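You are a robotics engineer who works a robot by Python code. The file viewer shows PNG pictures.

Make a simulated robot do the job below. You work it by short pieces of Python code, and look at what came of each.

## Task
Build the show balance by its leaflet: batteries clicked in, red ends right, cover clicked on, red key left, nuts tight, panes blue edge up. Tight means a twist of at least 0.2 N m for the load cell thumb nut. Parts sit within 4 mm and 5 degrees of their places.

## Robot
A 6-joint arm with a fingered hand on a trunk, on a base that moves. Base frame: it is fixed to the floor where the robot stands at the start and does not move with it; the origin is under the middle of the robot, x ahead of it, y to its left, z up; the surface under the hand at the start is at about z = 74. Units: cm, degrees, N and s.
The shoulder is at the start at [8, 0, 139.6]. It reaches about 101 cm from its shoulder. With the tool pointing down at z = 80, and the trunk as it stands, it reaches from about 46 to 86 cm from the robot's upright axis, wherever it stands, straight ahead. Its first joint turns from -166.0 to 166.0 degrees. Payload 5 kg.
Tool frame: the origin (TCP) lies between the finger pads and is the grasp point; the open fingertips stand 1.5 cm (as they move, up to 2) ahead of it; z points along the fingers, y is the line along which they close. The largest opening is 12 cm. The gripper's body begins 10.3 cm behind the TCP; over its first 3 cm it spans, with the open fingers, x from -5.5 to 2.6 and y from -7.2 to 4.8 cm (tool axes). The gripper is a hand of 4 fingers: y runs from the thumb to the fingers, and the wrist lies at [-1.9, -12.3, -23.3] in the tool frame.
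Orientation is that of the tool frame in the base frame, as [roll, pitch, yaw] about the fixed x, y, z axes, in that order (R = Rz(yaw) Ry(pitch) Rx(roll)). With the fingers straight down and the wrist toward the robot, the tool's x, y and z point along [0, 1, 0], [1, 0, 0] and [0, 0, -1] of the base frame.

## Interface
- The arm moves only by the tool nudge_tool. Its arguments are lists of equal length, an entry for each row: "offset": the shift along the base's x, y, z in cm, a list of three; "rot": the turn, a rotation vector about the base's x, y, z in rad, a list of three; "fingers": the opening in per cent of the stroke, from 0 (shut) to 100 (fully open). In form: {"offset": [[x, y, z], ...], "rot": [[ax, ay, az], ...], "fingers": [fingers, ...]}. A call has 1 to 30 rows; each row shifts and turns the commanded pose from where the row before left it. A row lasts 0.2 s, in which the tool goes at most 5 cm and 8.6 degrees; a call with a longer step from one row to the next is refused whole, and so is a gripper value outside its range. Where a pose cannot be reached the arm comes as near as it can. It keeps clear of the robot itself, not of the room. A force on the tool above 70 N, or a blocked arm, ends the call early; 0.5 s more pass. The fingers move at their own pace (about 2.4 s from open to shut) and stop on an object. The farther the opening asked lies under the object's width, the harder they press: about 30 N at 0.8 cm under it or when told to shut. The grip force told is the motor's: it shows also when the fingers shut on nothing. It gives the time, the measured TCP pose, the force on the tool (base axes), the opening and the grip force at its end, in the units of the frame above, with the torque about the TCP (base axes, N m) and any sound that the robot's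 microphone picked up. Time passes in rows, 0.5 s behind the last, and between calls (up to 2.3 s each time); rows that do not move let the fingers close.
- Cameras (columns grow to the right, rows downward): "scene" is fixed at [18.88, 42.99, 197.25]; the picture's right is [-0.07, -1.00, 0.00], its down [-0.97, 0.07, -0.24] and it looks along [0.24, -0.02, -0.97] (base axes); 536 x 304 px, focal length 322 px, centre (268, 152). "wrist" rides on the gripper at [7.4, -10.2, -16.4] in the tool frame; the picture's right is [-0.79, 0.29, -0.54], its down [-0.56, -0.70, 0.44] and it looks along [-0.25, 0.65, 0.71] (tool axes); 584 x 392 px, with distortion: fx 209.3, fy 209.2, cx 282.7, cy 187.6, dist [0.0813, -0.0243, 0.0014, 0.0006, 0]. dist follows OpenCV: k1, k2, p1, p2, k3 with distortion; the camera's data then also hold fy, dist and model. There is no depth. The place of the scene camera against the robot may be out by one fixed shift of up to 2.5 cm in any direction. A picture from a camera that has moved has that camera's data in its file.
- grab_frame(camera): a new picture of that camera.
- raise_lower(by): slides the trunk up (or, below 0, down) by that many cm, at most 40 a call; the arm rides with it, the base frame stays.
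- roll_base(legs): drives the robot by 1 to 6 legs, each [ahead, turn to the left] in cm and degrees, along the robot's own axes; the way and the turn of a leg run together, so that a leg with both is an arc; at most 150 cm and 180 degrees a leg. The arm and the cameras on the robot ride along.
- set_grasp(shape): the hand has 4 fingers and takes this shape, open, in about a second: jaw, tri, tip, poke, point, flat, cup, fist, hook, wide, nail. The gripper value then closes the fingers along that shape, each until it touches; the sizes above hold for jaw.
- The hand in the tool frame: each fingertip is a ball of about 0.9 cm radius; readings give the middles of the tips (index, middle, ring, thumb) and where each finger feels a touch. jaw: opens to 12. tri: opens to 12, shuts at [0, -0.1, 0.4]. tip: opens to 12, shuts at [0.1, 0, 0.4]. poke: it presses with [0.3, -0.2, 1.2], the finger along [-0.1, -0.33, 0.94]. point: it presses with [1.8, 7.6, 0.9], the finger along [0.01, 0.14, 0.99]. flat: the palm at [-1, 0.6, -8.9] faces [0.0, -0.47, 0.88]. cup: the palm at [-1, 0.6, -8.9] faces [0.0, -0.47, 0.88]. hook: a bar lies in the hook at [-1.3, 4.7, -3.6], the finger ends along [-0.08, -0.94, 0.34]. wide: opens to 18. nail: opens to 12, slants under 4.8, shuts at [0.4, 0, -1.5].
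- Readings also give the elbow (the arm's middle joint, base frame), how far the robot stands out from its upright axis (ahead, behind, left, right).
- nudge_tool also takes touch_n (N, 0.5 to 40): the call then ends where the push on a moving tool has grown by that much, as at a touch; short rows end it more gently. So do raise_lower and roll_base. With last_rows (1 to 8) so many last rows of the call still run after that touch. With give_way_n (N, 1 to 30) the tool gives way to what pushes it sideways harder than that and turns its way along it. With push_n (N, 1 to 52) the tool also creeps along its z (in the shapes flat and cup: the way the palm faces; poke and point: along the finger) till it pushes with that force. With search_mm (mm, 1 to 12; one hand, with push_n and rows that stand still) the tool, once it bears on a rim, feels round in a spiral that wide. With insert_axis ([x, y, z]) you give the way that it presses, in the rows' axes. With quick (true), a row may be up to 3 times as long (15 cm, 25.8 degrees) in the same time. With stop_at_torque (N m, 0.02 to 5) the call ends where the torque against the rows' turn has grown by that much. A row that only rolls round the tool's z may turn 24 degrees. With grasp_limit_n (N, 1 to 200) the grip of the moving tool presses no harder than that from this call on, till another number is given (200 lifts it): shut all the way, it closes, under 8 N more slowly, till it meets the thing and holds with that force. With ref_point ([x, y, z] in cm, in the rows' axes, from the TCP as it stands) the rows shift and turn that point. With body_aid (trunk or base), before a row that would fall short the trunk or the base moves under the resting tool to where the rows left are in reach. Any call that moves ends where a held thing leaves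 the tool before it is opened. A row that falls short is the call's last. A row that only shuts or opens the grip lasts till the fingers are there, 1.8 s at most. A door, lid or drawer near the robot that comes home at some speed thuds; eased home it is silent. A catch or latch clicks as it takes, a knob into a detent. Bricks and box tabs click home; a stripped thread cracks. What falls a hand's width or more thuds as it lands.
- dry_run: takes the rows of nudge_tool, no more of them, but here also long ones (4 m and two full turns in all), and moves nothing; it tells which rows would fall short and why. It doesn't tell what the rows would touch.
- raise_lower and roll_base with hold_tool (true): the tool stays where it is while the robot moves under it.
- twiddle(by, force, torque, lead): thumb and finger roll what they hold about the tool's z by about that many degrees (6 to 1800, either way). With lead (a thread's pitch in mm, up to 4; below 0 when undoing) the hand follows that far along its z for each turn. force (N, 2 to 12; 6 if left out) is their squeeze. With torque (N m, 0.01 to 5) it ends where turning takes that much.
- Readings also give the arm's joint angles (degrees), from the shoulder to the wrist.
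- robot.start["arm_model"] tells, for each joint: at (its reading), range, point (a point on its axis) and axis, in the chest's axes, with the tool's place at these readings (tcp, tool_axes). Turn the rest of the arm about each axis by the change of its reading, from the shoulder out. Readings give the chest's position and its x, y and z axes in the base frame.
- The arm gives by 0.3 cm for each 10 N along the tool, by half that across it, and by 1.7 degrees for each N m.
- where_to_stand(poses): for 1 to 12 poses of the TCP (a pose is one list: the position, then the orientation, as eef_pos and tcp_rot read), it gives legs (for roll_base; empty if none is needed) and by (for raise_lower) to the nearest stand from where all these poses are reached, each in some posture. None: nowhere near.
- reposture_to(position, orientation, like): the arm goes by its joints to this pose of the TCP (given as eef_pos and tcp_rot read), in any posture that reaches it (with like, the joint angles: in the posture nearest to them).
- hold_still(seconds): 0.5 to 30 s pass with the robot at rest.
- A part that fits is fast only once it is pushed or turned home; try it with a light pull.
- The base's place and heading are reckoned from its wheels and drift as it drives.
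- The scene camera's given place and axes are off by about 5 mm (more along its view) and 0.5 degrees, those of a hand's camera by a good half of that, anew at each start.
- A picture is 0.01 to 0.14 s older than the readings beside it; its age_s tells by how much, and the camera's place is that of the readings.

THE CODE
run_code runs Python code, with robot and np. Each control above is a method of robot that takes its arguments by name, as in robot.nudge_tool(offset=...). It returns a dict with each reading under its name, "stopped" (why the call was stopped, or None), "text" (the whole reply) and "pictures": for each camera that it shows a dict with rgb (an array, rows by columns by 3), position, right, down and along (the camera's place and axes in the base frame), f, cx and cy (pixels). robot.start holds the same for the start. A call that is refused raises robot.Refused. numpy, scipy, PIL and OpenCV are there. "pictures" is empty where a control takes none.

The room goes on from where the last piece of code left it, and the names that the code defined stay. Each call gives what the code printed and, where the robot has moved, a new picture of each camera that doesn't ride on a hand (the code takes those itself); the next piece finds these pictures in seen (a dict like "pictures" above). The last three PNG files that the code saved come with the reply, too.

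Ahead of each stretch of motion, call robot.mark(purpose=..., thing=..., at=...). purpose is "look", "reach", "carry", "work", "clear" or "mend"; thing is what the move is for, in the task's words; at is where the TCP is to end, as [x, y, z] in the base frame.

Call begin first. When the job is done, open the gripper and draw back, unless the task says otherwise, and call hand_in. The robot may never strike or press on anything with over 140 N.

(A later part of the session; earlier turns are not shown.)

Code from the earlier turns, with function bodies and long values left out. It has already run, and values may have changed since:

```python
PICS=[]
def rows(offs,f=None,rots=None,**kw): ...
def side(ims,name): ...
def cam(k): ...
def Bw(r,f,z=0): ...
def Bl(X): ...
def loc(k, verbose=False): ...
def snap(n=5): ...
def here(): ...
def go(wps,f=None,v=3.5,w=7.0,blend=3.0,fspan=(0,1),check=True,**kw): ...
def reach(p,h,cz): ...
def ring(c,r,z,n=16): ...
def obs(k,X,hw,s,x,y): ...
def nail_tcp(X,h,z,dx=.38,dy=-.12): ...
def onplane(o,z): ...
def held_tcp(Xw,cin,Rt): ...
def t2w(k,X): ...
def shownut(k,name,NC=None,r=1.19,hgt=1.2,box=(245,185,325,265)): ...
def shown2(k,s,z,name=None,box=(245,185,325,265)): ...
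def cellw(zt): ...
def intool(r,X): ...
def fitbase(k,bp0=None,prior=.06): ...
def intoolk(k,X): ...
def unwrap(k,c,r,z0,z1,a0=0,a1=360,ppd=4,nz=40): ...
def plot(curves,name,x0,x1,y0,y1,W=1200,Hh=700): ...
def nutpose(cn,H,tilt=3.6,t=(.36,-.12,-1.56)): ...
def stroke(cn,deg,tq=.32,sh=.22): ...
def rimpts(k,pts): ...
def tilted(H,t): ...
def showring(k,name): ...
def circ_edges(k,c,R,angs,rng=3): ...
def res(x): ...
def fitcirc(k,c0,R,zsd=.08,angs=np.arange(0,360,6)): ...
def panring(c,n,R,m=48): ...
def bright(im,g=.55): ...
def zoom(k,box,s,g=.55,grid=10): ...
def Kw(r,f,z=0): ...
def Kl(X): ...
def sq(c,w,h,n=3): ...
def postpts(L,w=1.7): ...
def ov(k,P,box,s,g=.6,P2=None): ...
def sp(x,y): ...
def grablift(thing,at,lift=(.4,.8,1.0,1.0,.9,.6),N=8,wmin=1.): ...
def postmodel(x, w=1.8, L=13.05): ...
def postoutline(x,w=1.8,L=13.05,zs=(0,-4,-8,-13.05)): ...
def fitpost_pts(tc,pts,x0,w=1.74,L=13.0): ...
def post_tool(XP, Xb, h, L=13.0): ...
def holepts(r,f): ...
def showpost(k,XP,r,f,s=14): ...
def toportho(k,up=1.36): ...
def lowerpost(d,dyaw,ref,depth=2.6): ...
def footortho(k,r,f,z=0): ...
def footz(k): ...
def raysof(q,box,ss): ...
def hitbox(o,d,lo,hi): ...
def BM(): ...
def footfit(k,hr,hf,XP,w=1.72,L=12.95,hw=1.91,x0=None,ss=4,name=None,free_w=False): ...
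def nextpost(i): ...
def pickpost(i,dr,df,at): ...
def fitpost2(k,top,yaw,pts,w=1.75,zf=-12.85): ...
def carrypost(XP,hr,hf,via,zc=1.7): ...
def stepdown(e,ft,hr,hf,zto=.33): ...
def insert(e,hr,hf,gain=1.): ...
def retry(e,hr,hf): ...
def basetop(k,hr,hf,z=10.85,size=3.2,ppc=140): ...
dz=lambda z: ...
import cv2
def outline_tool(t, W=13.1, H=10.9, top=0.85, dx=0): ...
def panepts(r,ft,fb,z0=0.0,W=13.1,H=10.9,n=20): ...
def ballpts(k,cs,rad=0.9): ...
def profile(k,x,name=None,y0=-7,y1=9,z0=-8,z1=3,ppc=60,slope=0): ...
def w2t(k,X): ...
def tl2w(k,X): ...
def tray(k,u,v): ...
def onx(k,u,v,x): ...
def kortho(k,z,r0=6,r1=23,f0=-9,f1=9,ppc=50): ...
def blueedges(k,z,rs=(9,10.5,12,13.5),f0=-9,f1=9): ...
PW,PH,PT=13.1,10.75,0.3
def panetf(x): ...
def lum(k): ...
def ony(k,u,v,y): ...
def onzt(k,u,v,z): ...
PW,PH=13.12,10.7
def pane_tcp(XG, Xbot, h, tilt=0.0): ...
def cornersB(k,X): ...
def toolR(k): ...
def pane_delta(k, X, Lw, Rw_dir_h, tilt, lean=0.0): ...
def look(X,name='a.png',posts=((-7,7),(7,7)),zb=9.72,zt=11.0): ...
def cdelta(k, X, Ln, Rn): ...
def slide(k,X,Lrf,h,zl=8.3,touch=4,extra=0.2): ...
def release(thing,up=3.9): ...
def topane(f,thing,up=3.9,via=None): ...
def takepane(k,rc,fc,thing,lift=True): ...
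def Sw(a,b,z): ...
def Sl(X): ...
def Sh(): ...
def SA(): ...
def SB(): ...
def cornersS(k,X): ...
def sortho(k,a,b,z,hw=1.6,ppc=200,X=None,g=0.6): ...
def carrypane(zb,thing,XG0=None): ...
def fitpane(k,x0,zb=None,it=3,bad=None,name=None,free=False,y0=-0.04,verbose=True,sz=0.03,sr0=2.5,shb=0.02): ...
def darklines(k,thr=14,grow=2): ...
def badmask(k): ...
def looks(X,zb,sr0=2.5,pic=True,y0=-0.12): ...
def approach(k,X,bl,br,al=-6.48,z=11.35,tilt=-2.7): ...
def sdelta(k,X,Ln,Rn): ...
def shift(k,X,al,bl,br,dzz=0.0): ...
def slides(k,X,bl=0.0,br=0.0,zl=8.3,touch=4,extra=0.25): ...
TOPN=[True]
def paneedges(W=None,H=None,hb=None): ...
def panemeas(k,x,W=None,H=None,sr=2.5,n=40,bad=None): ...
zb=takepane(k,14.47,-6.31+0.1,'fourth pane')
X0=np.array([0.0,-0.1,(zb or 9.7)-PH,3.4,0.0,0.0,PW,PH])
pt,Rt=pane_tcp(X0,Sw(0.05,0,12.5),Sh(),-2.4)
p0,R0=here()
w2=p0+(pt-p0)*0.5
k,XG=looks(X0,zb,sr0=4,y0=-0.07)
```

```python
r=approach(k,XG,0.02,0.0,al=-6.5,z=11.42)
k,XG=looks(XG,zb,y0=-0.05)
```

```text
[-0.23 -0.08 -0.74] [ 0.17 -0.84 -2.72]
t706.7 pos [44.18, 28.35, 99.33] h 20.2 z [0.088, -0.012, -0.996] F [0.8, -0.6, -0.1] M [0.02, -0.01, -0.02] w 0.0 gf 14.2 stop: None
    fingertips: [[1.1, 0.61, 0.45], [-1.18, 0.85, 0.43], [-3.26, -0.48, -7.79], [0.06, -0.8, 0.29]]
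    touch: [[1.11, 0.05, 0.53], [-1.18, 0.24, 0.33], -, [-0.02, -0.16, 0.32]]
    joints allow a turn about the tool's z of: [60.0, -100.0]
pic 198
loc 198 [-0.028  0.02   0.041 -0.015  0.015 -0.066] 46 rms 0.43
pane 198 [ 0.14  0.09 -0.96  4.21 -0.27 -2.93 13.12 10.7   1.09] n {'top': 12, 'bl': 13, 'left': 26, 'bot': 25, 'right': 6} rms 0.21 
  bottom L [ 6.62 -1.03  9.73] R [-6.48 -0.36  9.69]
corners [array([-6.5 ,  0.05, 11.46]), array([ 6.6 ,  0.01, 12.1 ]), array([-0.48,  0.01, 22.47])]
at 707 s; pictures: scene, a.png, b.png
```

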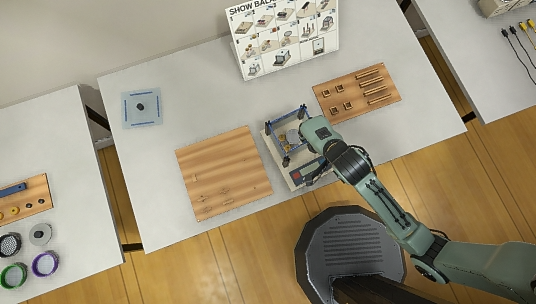

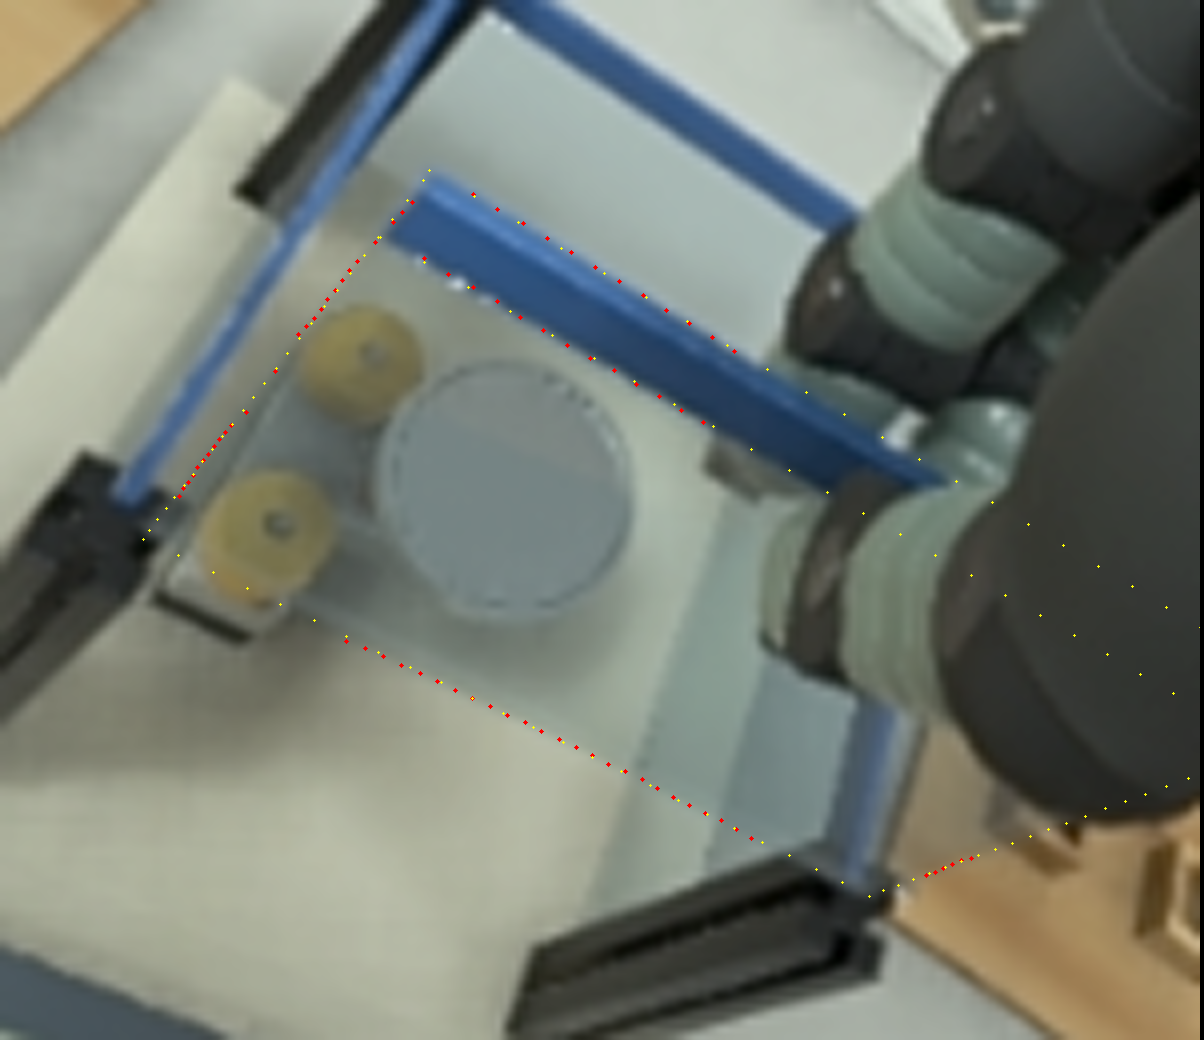

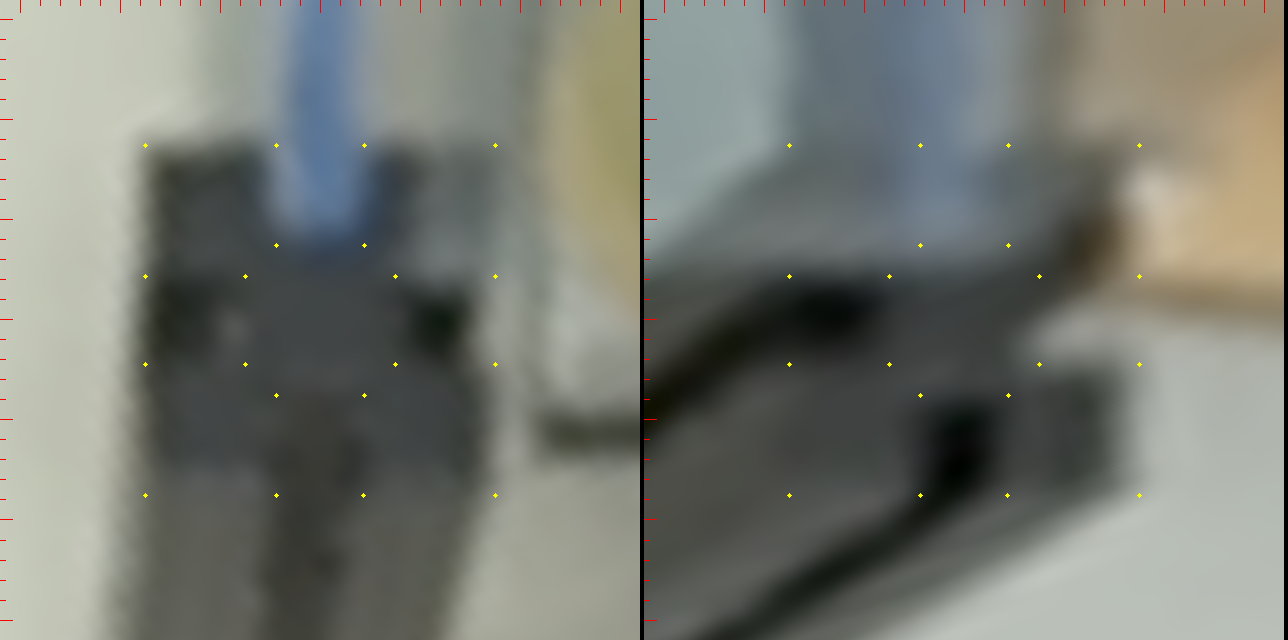

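```python
offs=[dz(-0.15)-0.035*SB()]+[dz(-0.15)]*3+[dz(-0.12)]+[dz(-0.07)-0.08*SA()]*2+[dz(-0.15)]*5
r=rows(offs,0,touch_n=2.5)
k,XG=looks(XG,zb,y0=-0.05)
```

```text
t709.5 pos [44.14, 28.61, 98.34] h 20.2 z [0.087, -0.011, -0.996] F [-0.4, 0.2, 1.2] M [0.08, 0.03, -0.02] w 0.0 gf 15.0 stop: stopped in row 11: the force on the tool changed by as much as was asked; the commanded pose now lies on the row's line, as far along as the tool got
    fingertips: [[1.22, 0.62, 0.54], [-1.2, 0.85, 0.49], [-3.26, -0.48, -7.79], [0.06, -0.8, 0.29]]
    touch: [[1.17, 0.0, 0.34], [-1.32, 0.19, 0.44], -, [0.08, -0.2, 0.49]]
    joints allow a turn about the tool's z of: [70.0, -110.0]
    stopped in row 11: the force on the tool changed by as much as was asked; the commanded pose now lies on the row's line, as far along as the tool got
pic 199
loc 199 [ 0.014 -0.038  0.082 -0.03  -0.023 -0.027] 42 rms 0.51
pane 199 [ 0.19  0.13 -1.15  5.61 -2.4  -1.84 13.12 10.7   1.12] n {'top': 11, 'bl': 12, 'left': 9, 'bot': 23, 'right': 0} rms 0.38 
  bottom L [ 6.28 -1.13  9.75] R [-6.82 -0.69  9.22]
corners [array([-6.36, -0.02, 10.4 ]), array([ 6.71, -0.31, 11.49]), array([-0.71,  0.08, 21.61])]
at 709 s; pictures: scene, a.png, b.png
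```

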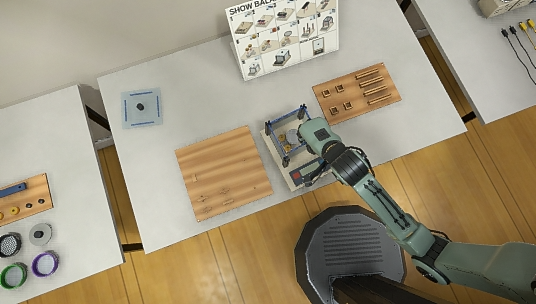

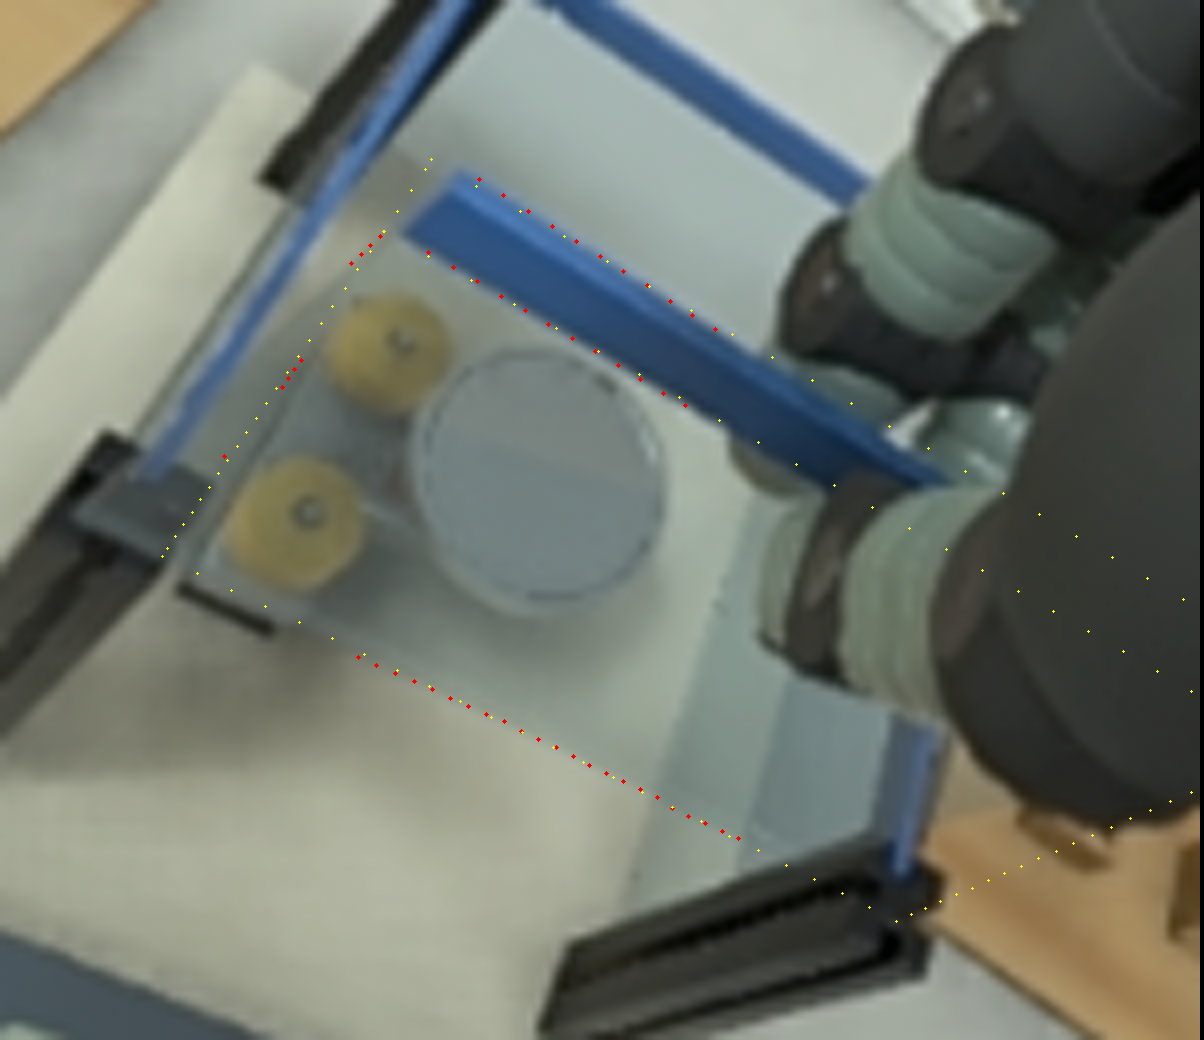

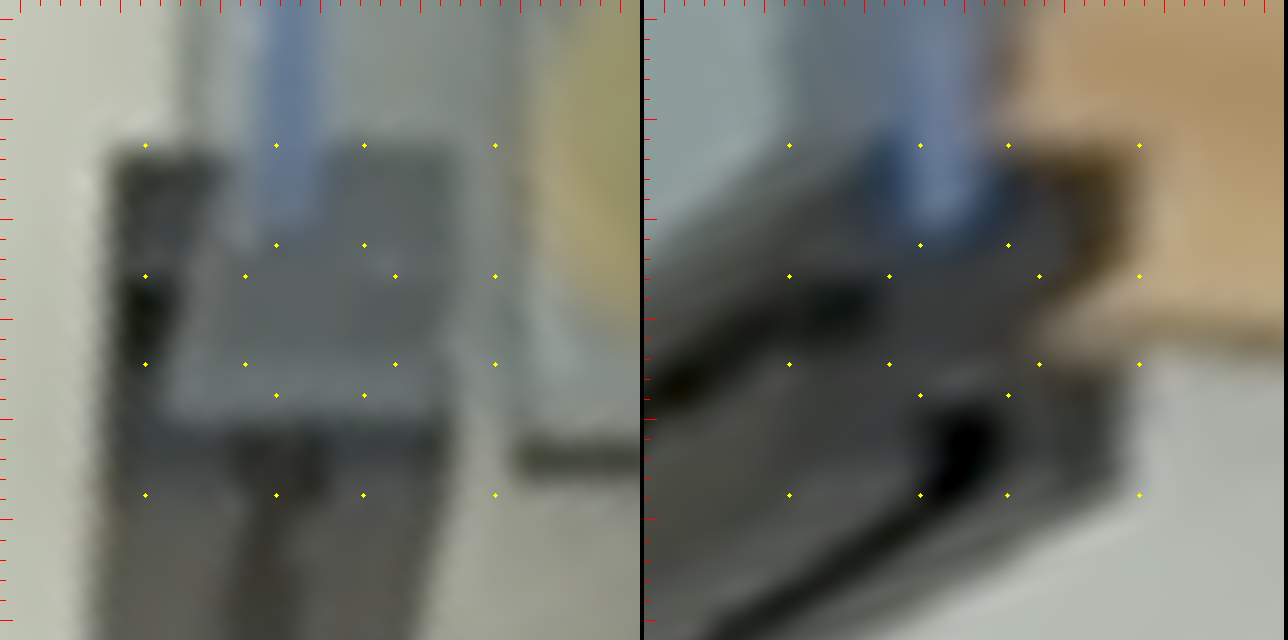

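```python
XG=fitpane(k,[-0.05,0.1,-1.0,5.5,6.5,-3.0],zb=None,y0=-0.03,name='a.png',bad=badmask(k),sr0=4,it=4)
print([c.round(2) for c in cornersS(k,XG)])
XG_=fitpane(k,XG,zb=None,y0=-0.03,bad=badmask(k))
side([zoom(k,(165,175,315,300),8,g=0.8)],'b.png')
```

```text
pane 199 [ 0.01 -0.03 -1.09  4.87  7.33 -6.03 13.12 10.7   1.09] n {'top': 11, 'bl': 12, 'left': 14, 'bot': 26, 'right': 1} rms 0.20 
  bottom L [ 7.79 -1.66  8.62] R [-5.15 -0.36 10.34]
[array([-7.95, -0.55, 11.43]), array([ 5.1 ,  0.19, 10.34]), array([-0.54, -0.08, 21.54])]
pane 199 [ 0.01 -0.02 -1.09  4.89  7.23 -5.98 13.12 10.7   1.09] n {'top': 11, 'bl': 12, 'left': 15, 'bot': 26, 'right': 1} rms 0.21 
  bottom L [ 7.78 -1.65  8.64] R [-5.17 -0.36 10.34]
at 709 s; pictures: a.png, b.png
```

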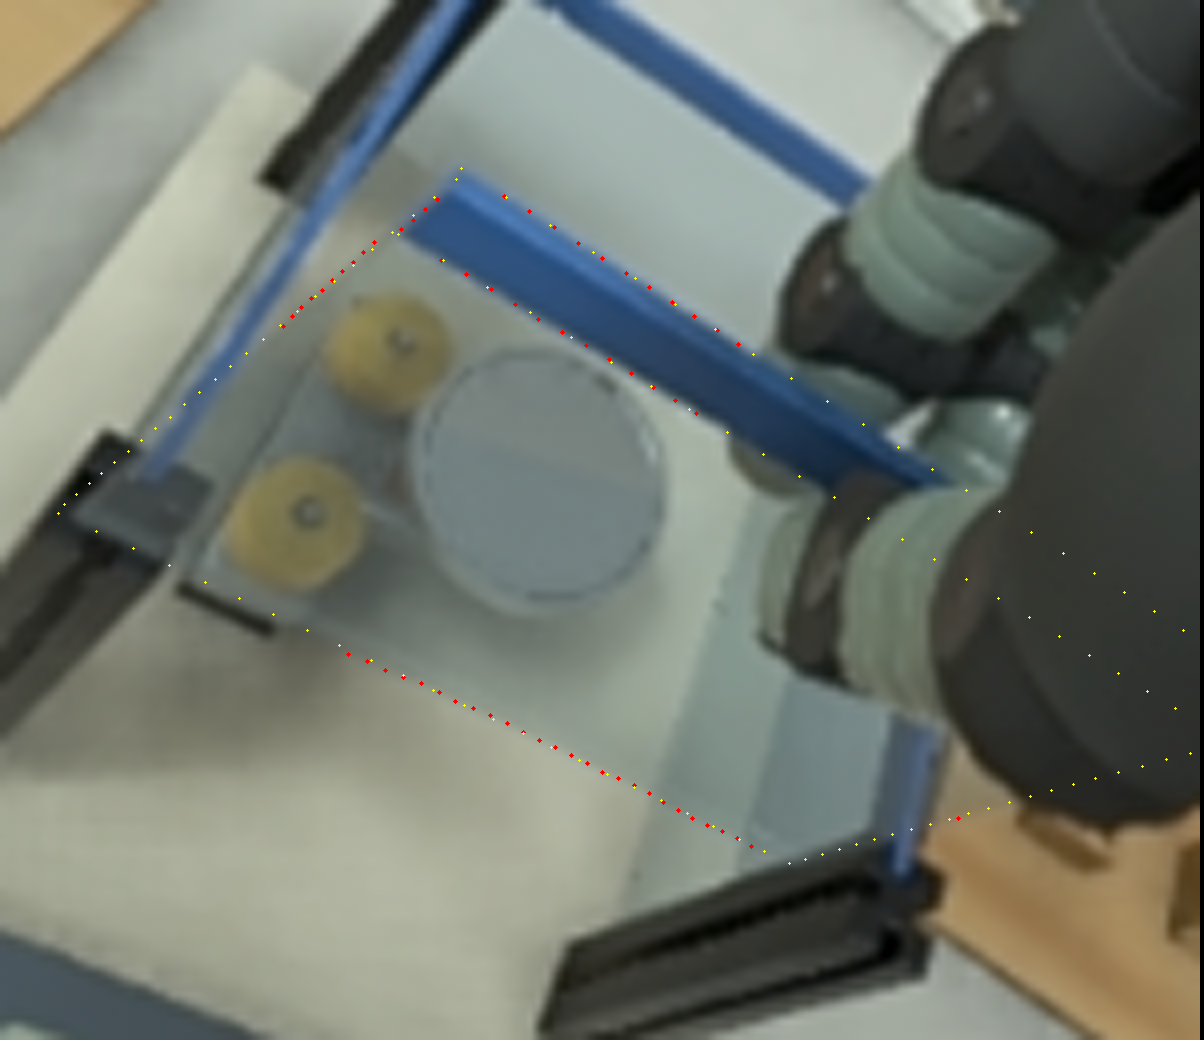

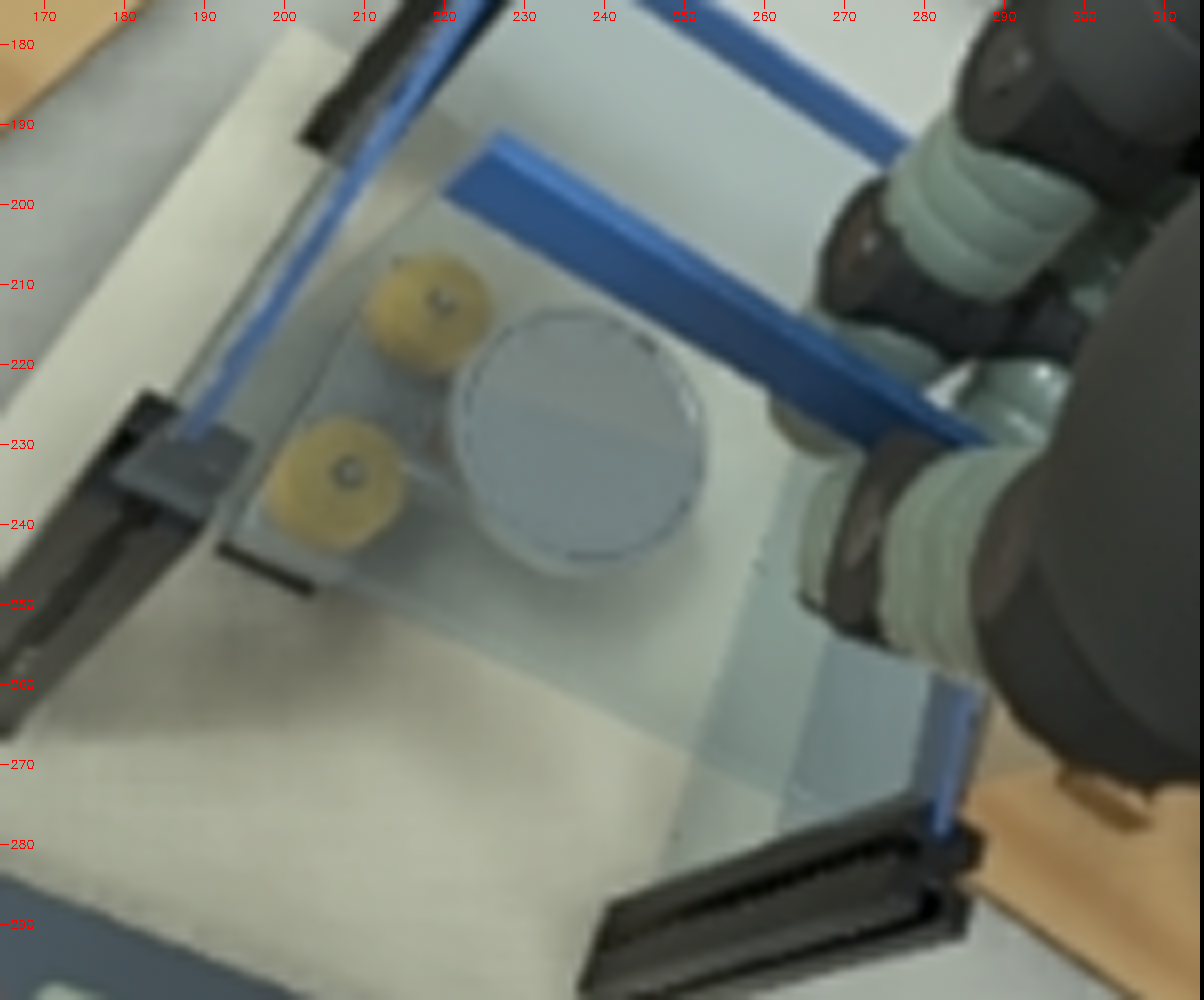

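```python
robot.mark(purpose='mend',thing='fourth pane',at=[44.4,28.4,87.7])
r=rows([dz(0.3),dz(0.5),dz(0.6),dz(0.4),dz(0)],0)
snap(9);k=len(PICS)-1;loc(k)
XG=fitpane(k,XG,zb=9.6,sz=0.15,y0=-0.03,name='a.png',bad=badmask(k),sr0=4,it=4)
print([c.round(2) for c in cornersS(k,XG)])
side([sortho(k,a,0,11.0) for a in (-7,7)],'b.png')
```

```text
t710.5 pos [44.06, 28.49, 100.0] h 20.1 z [0.084, -0.021, -0.996] F [0.4, -0.4, 0.0] M [0.0, 0.0, 0.0] w 0.0 gf 15.6 stop: None
    fingertips: [[1.22, 0.62, 0.54], [-1.2, 0.85, 0.49], [-3.26, -0.48, -7.79], [0.06, -0.8, 0.29]]
    touch: [[1.22, 0.0, 0.41], [-1.29, 0.23, 0.39], -, [0.14, -0.22, 0.45]]
    joints allow a turn about the tool's z of: [60.0, -100.0]
pic 200
loc 200 [ 0.053 -0.017  0.016 -0.03  -0.011  0.   ] 47 rms 0.38
pane 200 [ 0.13  0.11 -1.04  4.98  3.57 -5.47 13.12 10.7   1.1 ] n {'top': 11, 'bl': 12, 'left': 22, 'bot': 25, 'right': 5} rms 0.22 
  bottom L [ 7.27 -1.46  9.16] R [-5.77 -0.25 10.03]
[array([-7.21, -0.52, 12.51]), array([ 5.9 ,  0.05, 12.37]), array([-0.55, -0.05, 23.14])]
at 711 s; pictures: scene, a.png, b.png
```

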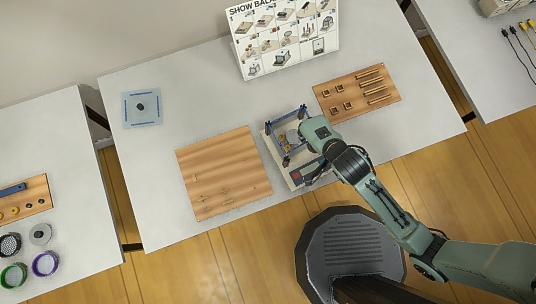

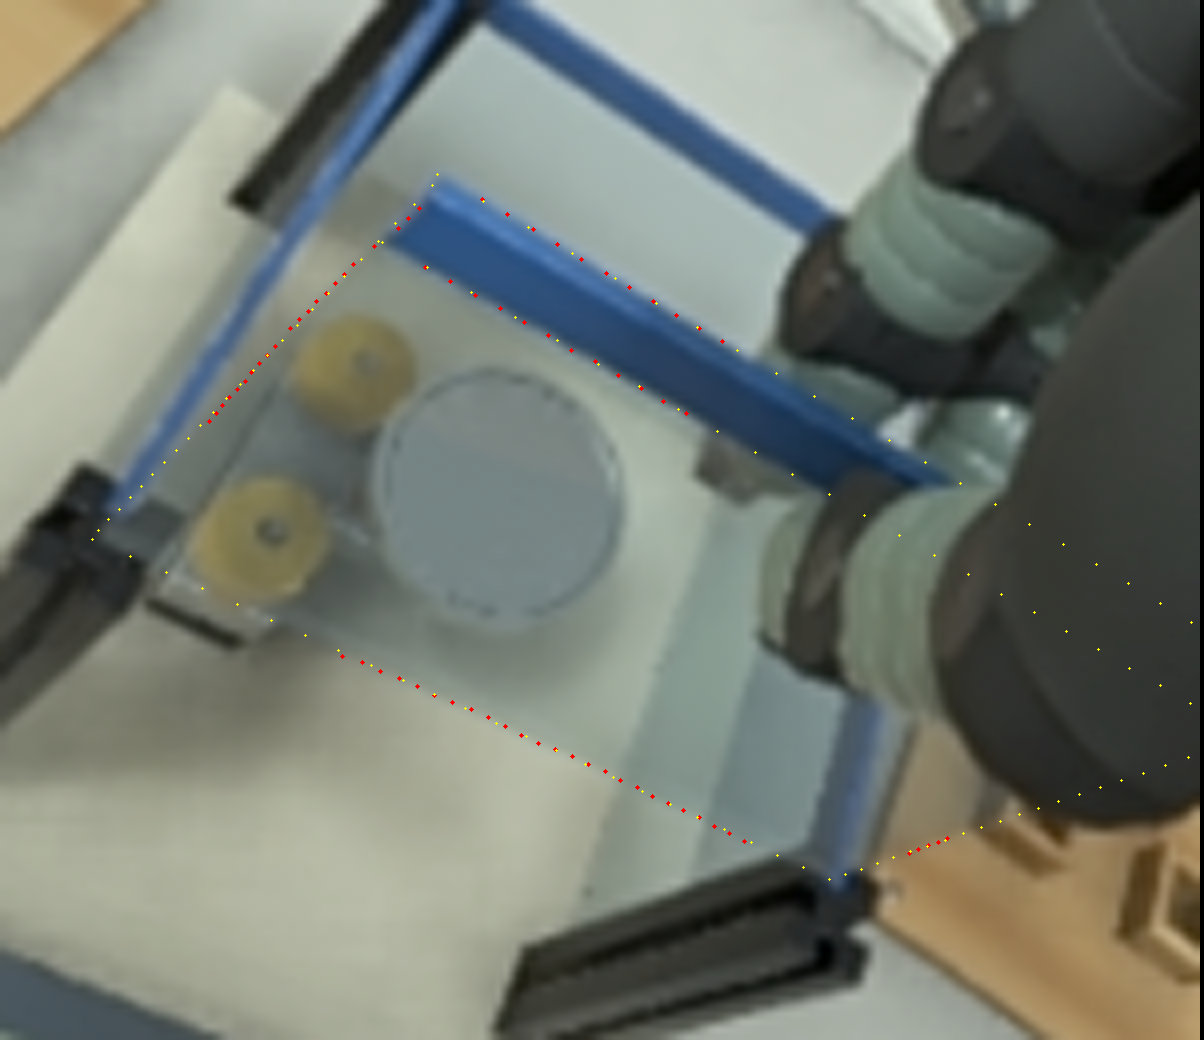

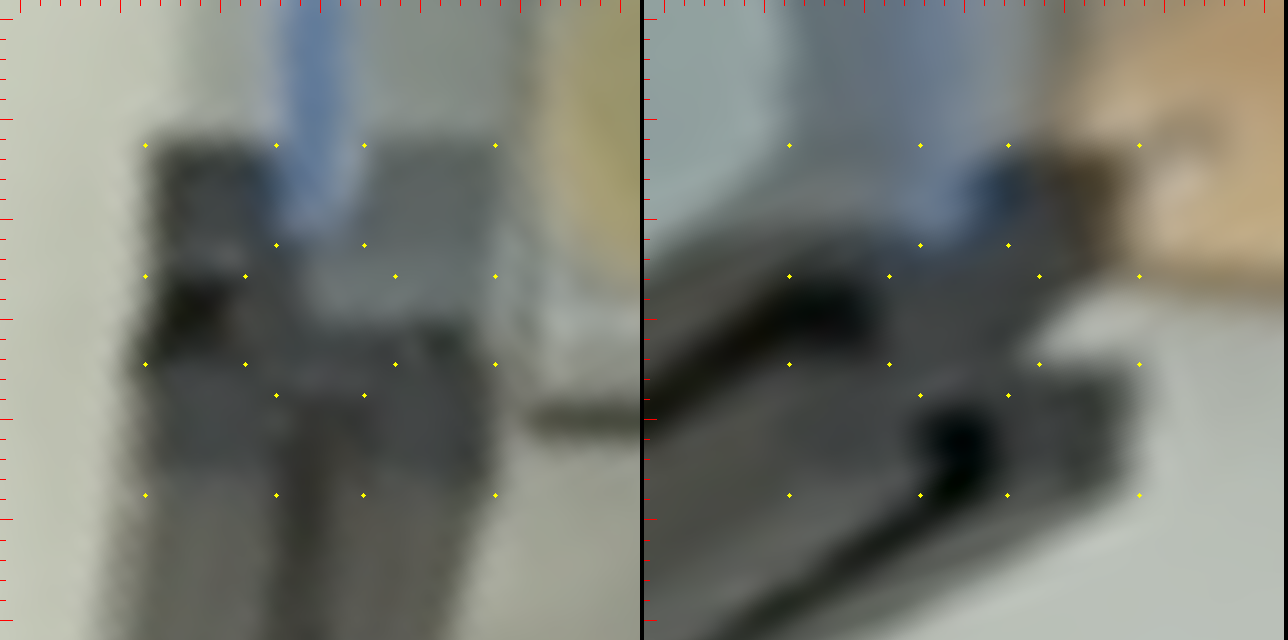

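```python
def sortho2(k,a,X,hw=1.6,ppc=200,g=0.45):
    im=sortho(k,a,0,11.0,g=g); C=cam(k)['position']; T=panetf(X); t=PT/2
    for p,q in [((PW/2,-t,PH),(-PW/2,-t,PH)),((PW/2,-t,PH),(PW/2,-t,PH-4)),((-PW/2,-t,PH),(-PW/2,-t,PH-4))]:
        for P in tl2w(k,T(np.linspace(p,q,66 if p[2]==q[2] else 12))):
            s=(Sw(0,0,11)[2]-C[2])/(P[2]-C[2]); u=Sl(C+(P-C)*s)
            cv2.circle(im,(int((u[0]-a+hw)*ppc),int((hw-u[1])*ppc)),2,(255,0,255),-1)
    return im
def looks(X,zb,sr0=2.5,pic=True,y0=-0.12):
    snap(12);k=len(PICS)-1
    loc(k)
    X=fitpane(k,X,zb=zb,sz=0.1,name='a.png' if pic else None,sr0=sr0,y0=y0,bad=badmask(k))
    print('corners',[c.round(2) for c in cornersS(k,X)])
    side([sortho2(k,a,X) for a in (-7,7)],'b.png')
    return k,X
side([sortho2(198,a,np.array([0.14,0.09,-0.96,4.21,-0.27,-2.93])) for a in (-7,7)],'c.png')
robot.mark(purpose='carry',thing='fourth pane',at=[44.4,28.4,87.7])
d,rv=pane_delta(k,XG,Sw(-6.47,0.0,11.33),Sh(),-2.7)
print(d.round(2),np.degrees(rv).round(2)); Z=np.zeros(3)
r=rows([np.r_[d[:2]/3,d[2]*0.1]]*3+[dz(d[2]*0.35),dz(d[2]*0.35),dz(0)],0,rots=[rv/3]*3+[Z,Z,Z])
zb=9.62
k,XG=looks(XG,zb,y0=-0.03)
```

```text
[ 0.13 -0.15 -0.8 ] [-2.59 -2.26 -2.44]
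t711.8 pos [44.16, 28.39, 99.32] h 18.0 z [0.122, -0.063, -0.99] F [0.7, -0.7, -1.8] M [0.02, -0.01, -0.02] w 0.0 gf 14.8 stop: None
    fingertips: [[1.22, 0.62, 0.54], [-1.12, 0.83, 0.53], [-3.26, -0.48, -7.79], [0.06, -0.8, 0.29]]
    touch: [[1.23, 0.01, 0.41], [-1.19, 0.19, 0.31], -, [0.07, -0.17, 0.39]]
    joints allow a turn about the tool's z of: [60.0, -110.0]
pic 201
loc 201 [ 0.079  0.011 -0.005  0.007 -0.039 -0.089] 42 rms 0.45
pane 201 [ 0.03 -0.18 -1.32  4.62  4.43 -5.44 13.12 10.7   1.08] n {'top': 11, 'bl': 12, 'left': 20, 'bot': 26, 'right': 5} rms 0.23 
  bottom L [ 7.33 -1.68  8.78] R [-5.7  -0.48  9.84]
corners [array([-6.82, -0.13, 11.83]), array([ 6.29, -0.11, 12.17]), array([-0.54, -0.24, 22.7 ])]
at 712 s; pictures: scene, c.png, a.png, b.png
```

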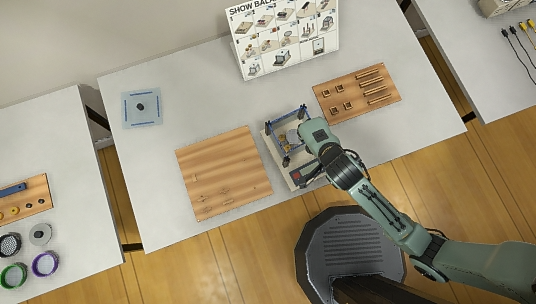

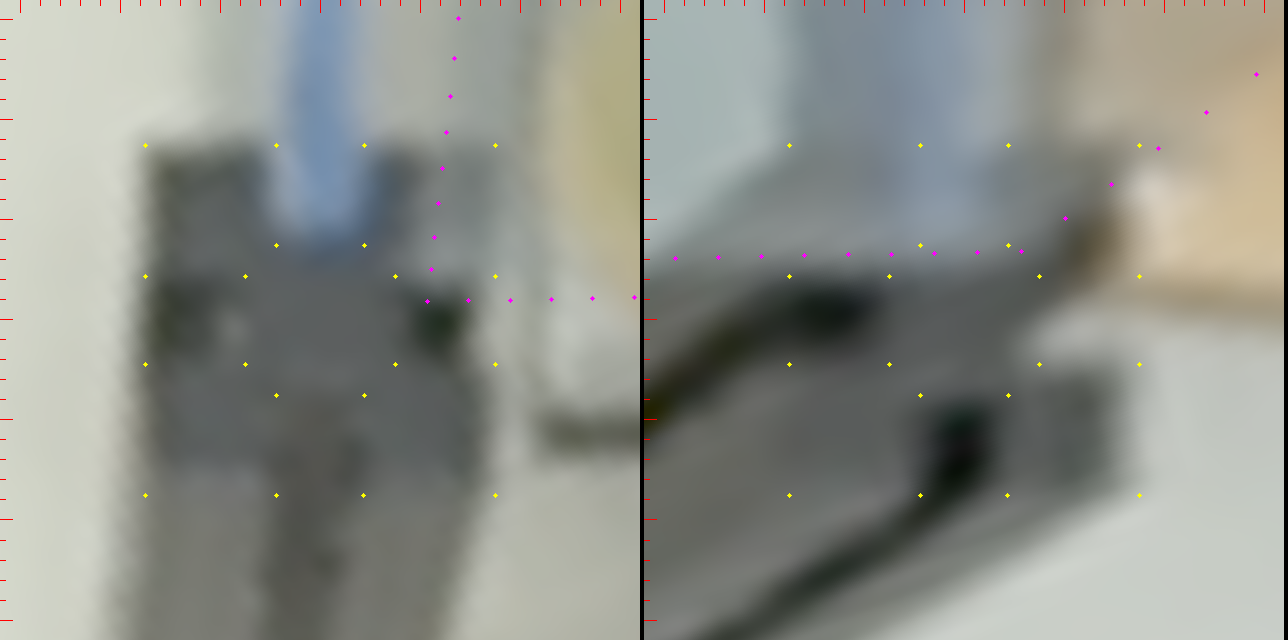

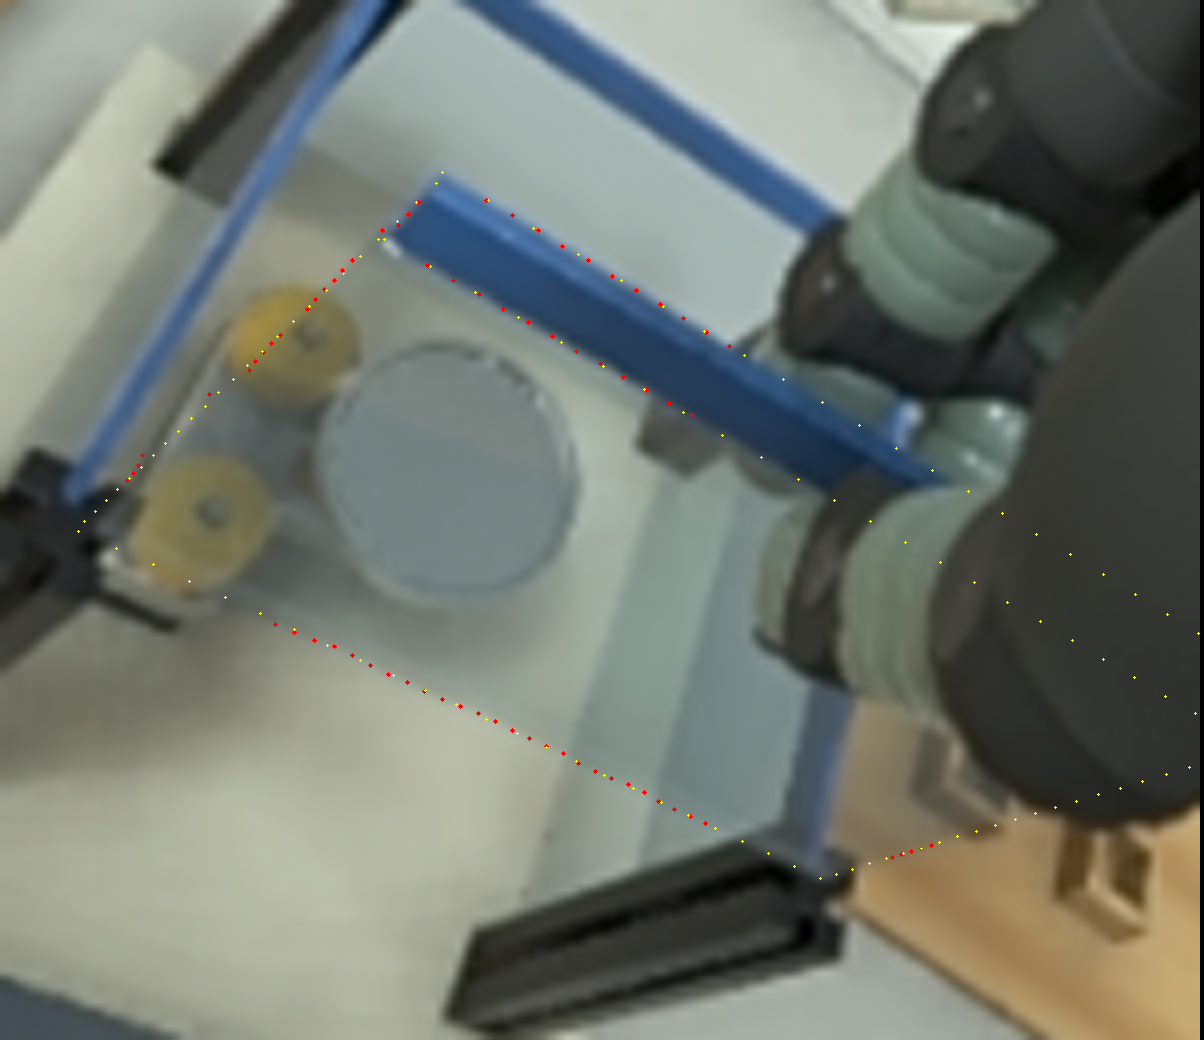

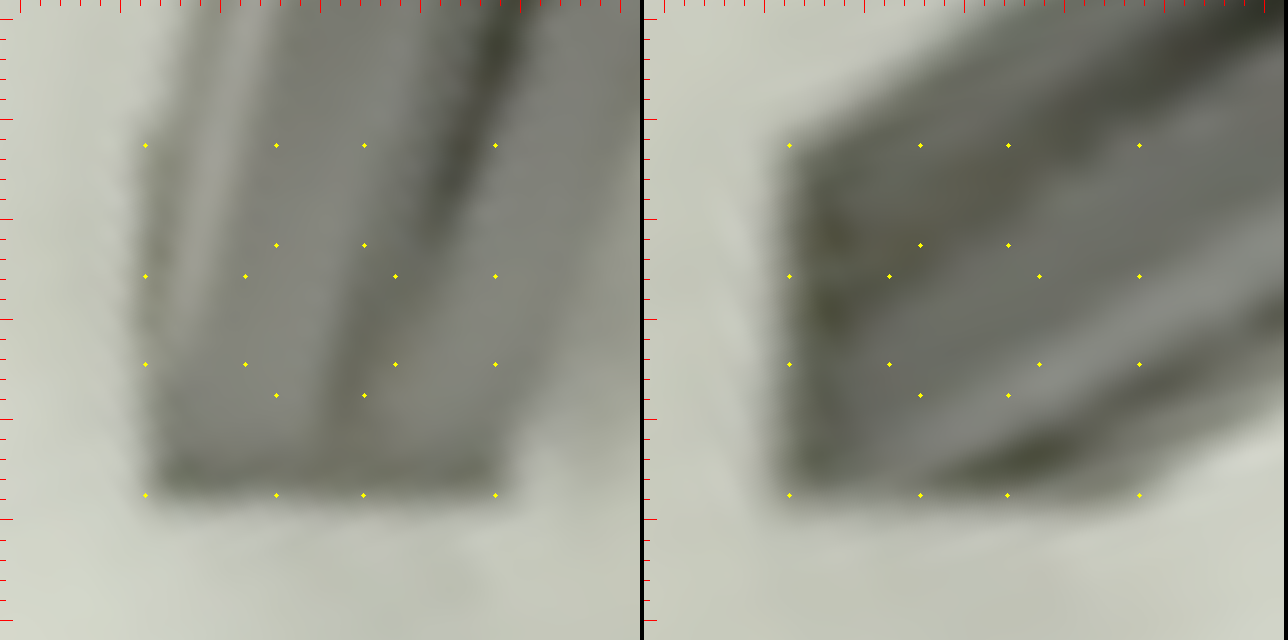

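```python
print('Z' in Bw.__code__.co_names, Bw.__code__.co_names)
Z=np.array([0,0,1.0])
print(Bw(0,0,1)-Bw(0,0,0))
loc(k)
XG=fitpane(k,[0.13,0.11,-1.04,4.98,3.57,-5.47],zb=9.62,sz=0.1,y0=-0.03,name='a.png',bad=badmask(k),sr0=1.3)
print([c.round(2) for c in cornersS(k,XG)])
side([sortho2(k,a,XG) for a in (-7,7)],'b.png')
side([zoom(k,(165,185,245,260),14,g=0.7)],'c.png')
```

```text
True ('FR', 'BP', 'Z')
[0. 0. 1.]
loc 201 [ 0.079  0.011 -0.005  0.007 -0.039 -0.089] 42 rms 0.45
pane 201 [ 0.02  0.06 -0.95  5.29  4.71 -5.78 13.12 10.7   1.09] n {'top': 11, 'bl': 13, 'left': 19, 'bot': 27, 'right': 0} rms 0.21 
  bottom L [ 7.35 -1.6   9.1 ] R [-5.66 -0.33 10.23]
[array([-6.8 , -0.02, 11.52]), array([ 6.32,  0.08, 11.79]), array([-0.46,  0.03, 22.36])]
at 712 s; pictures: a.png, b.png, c.png
```

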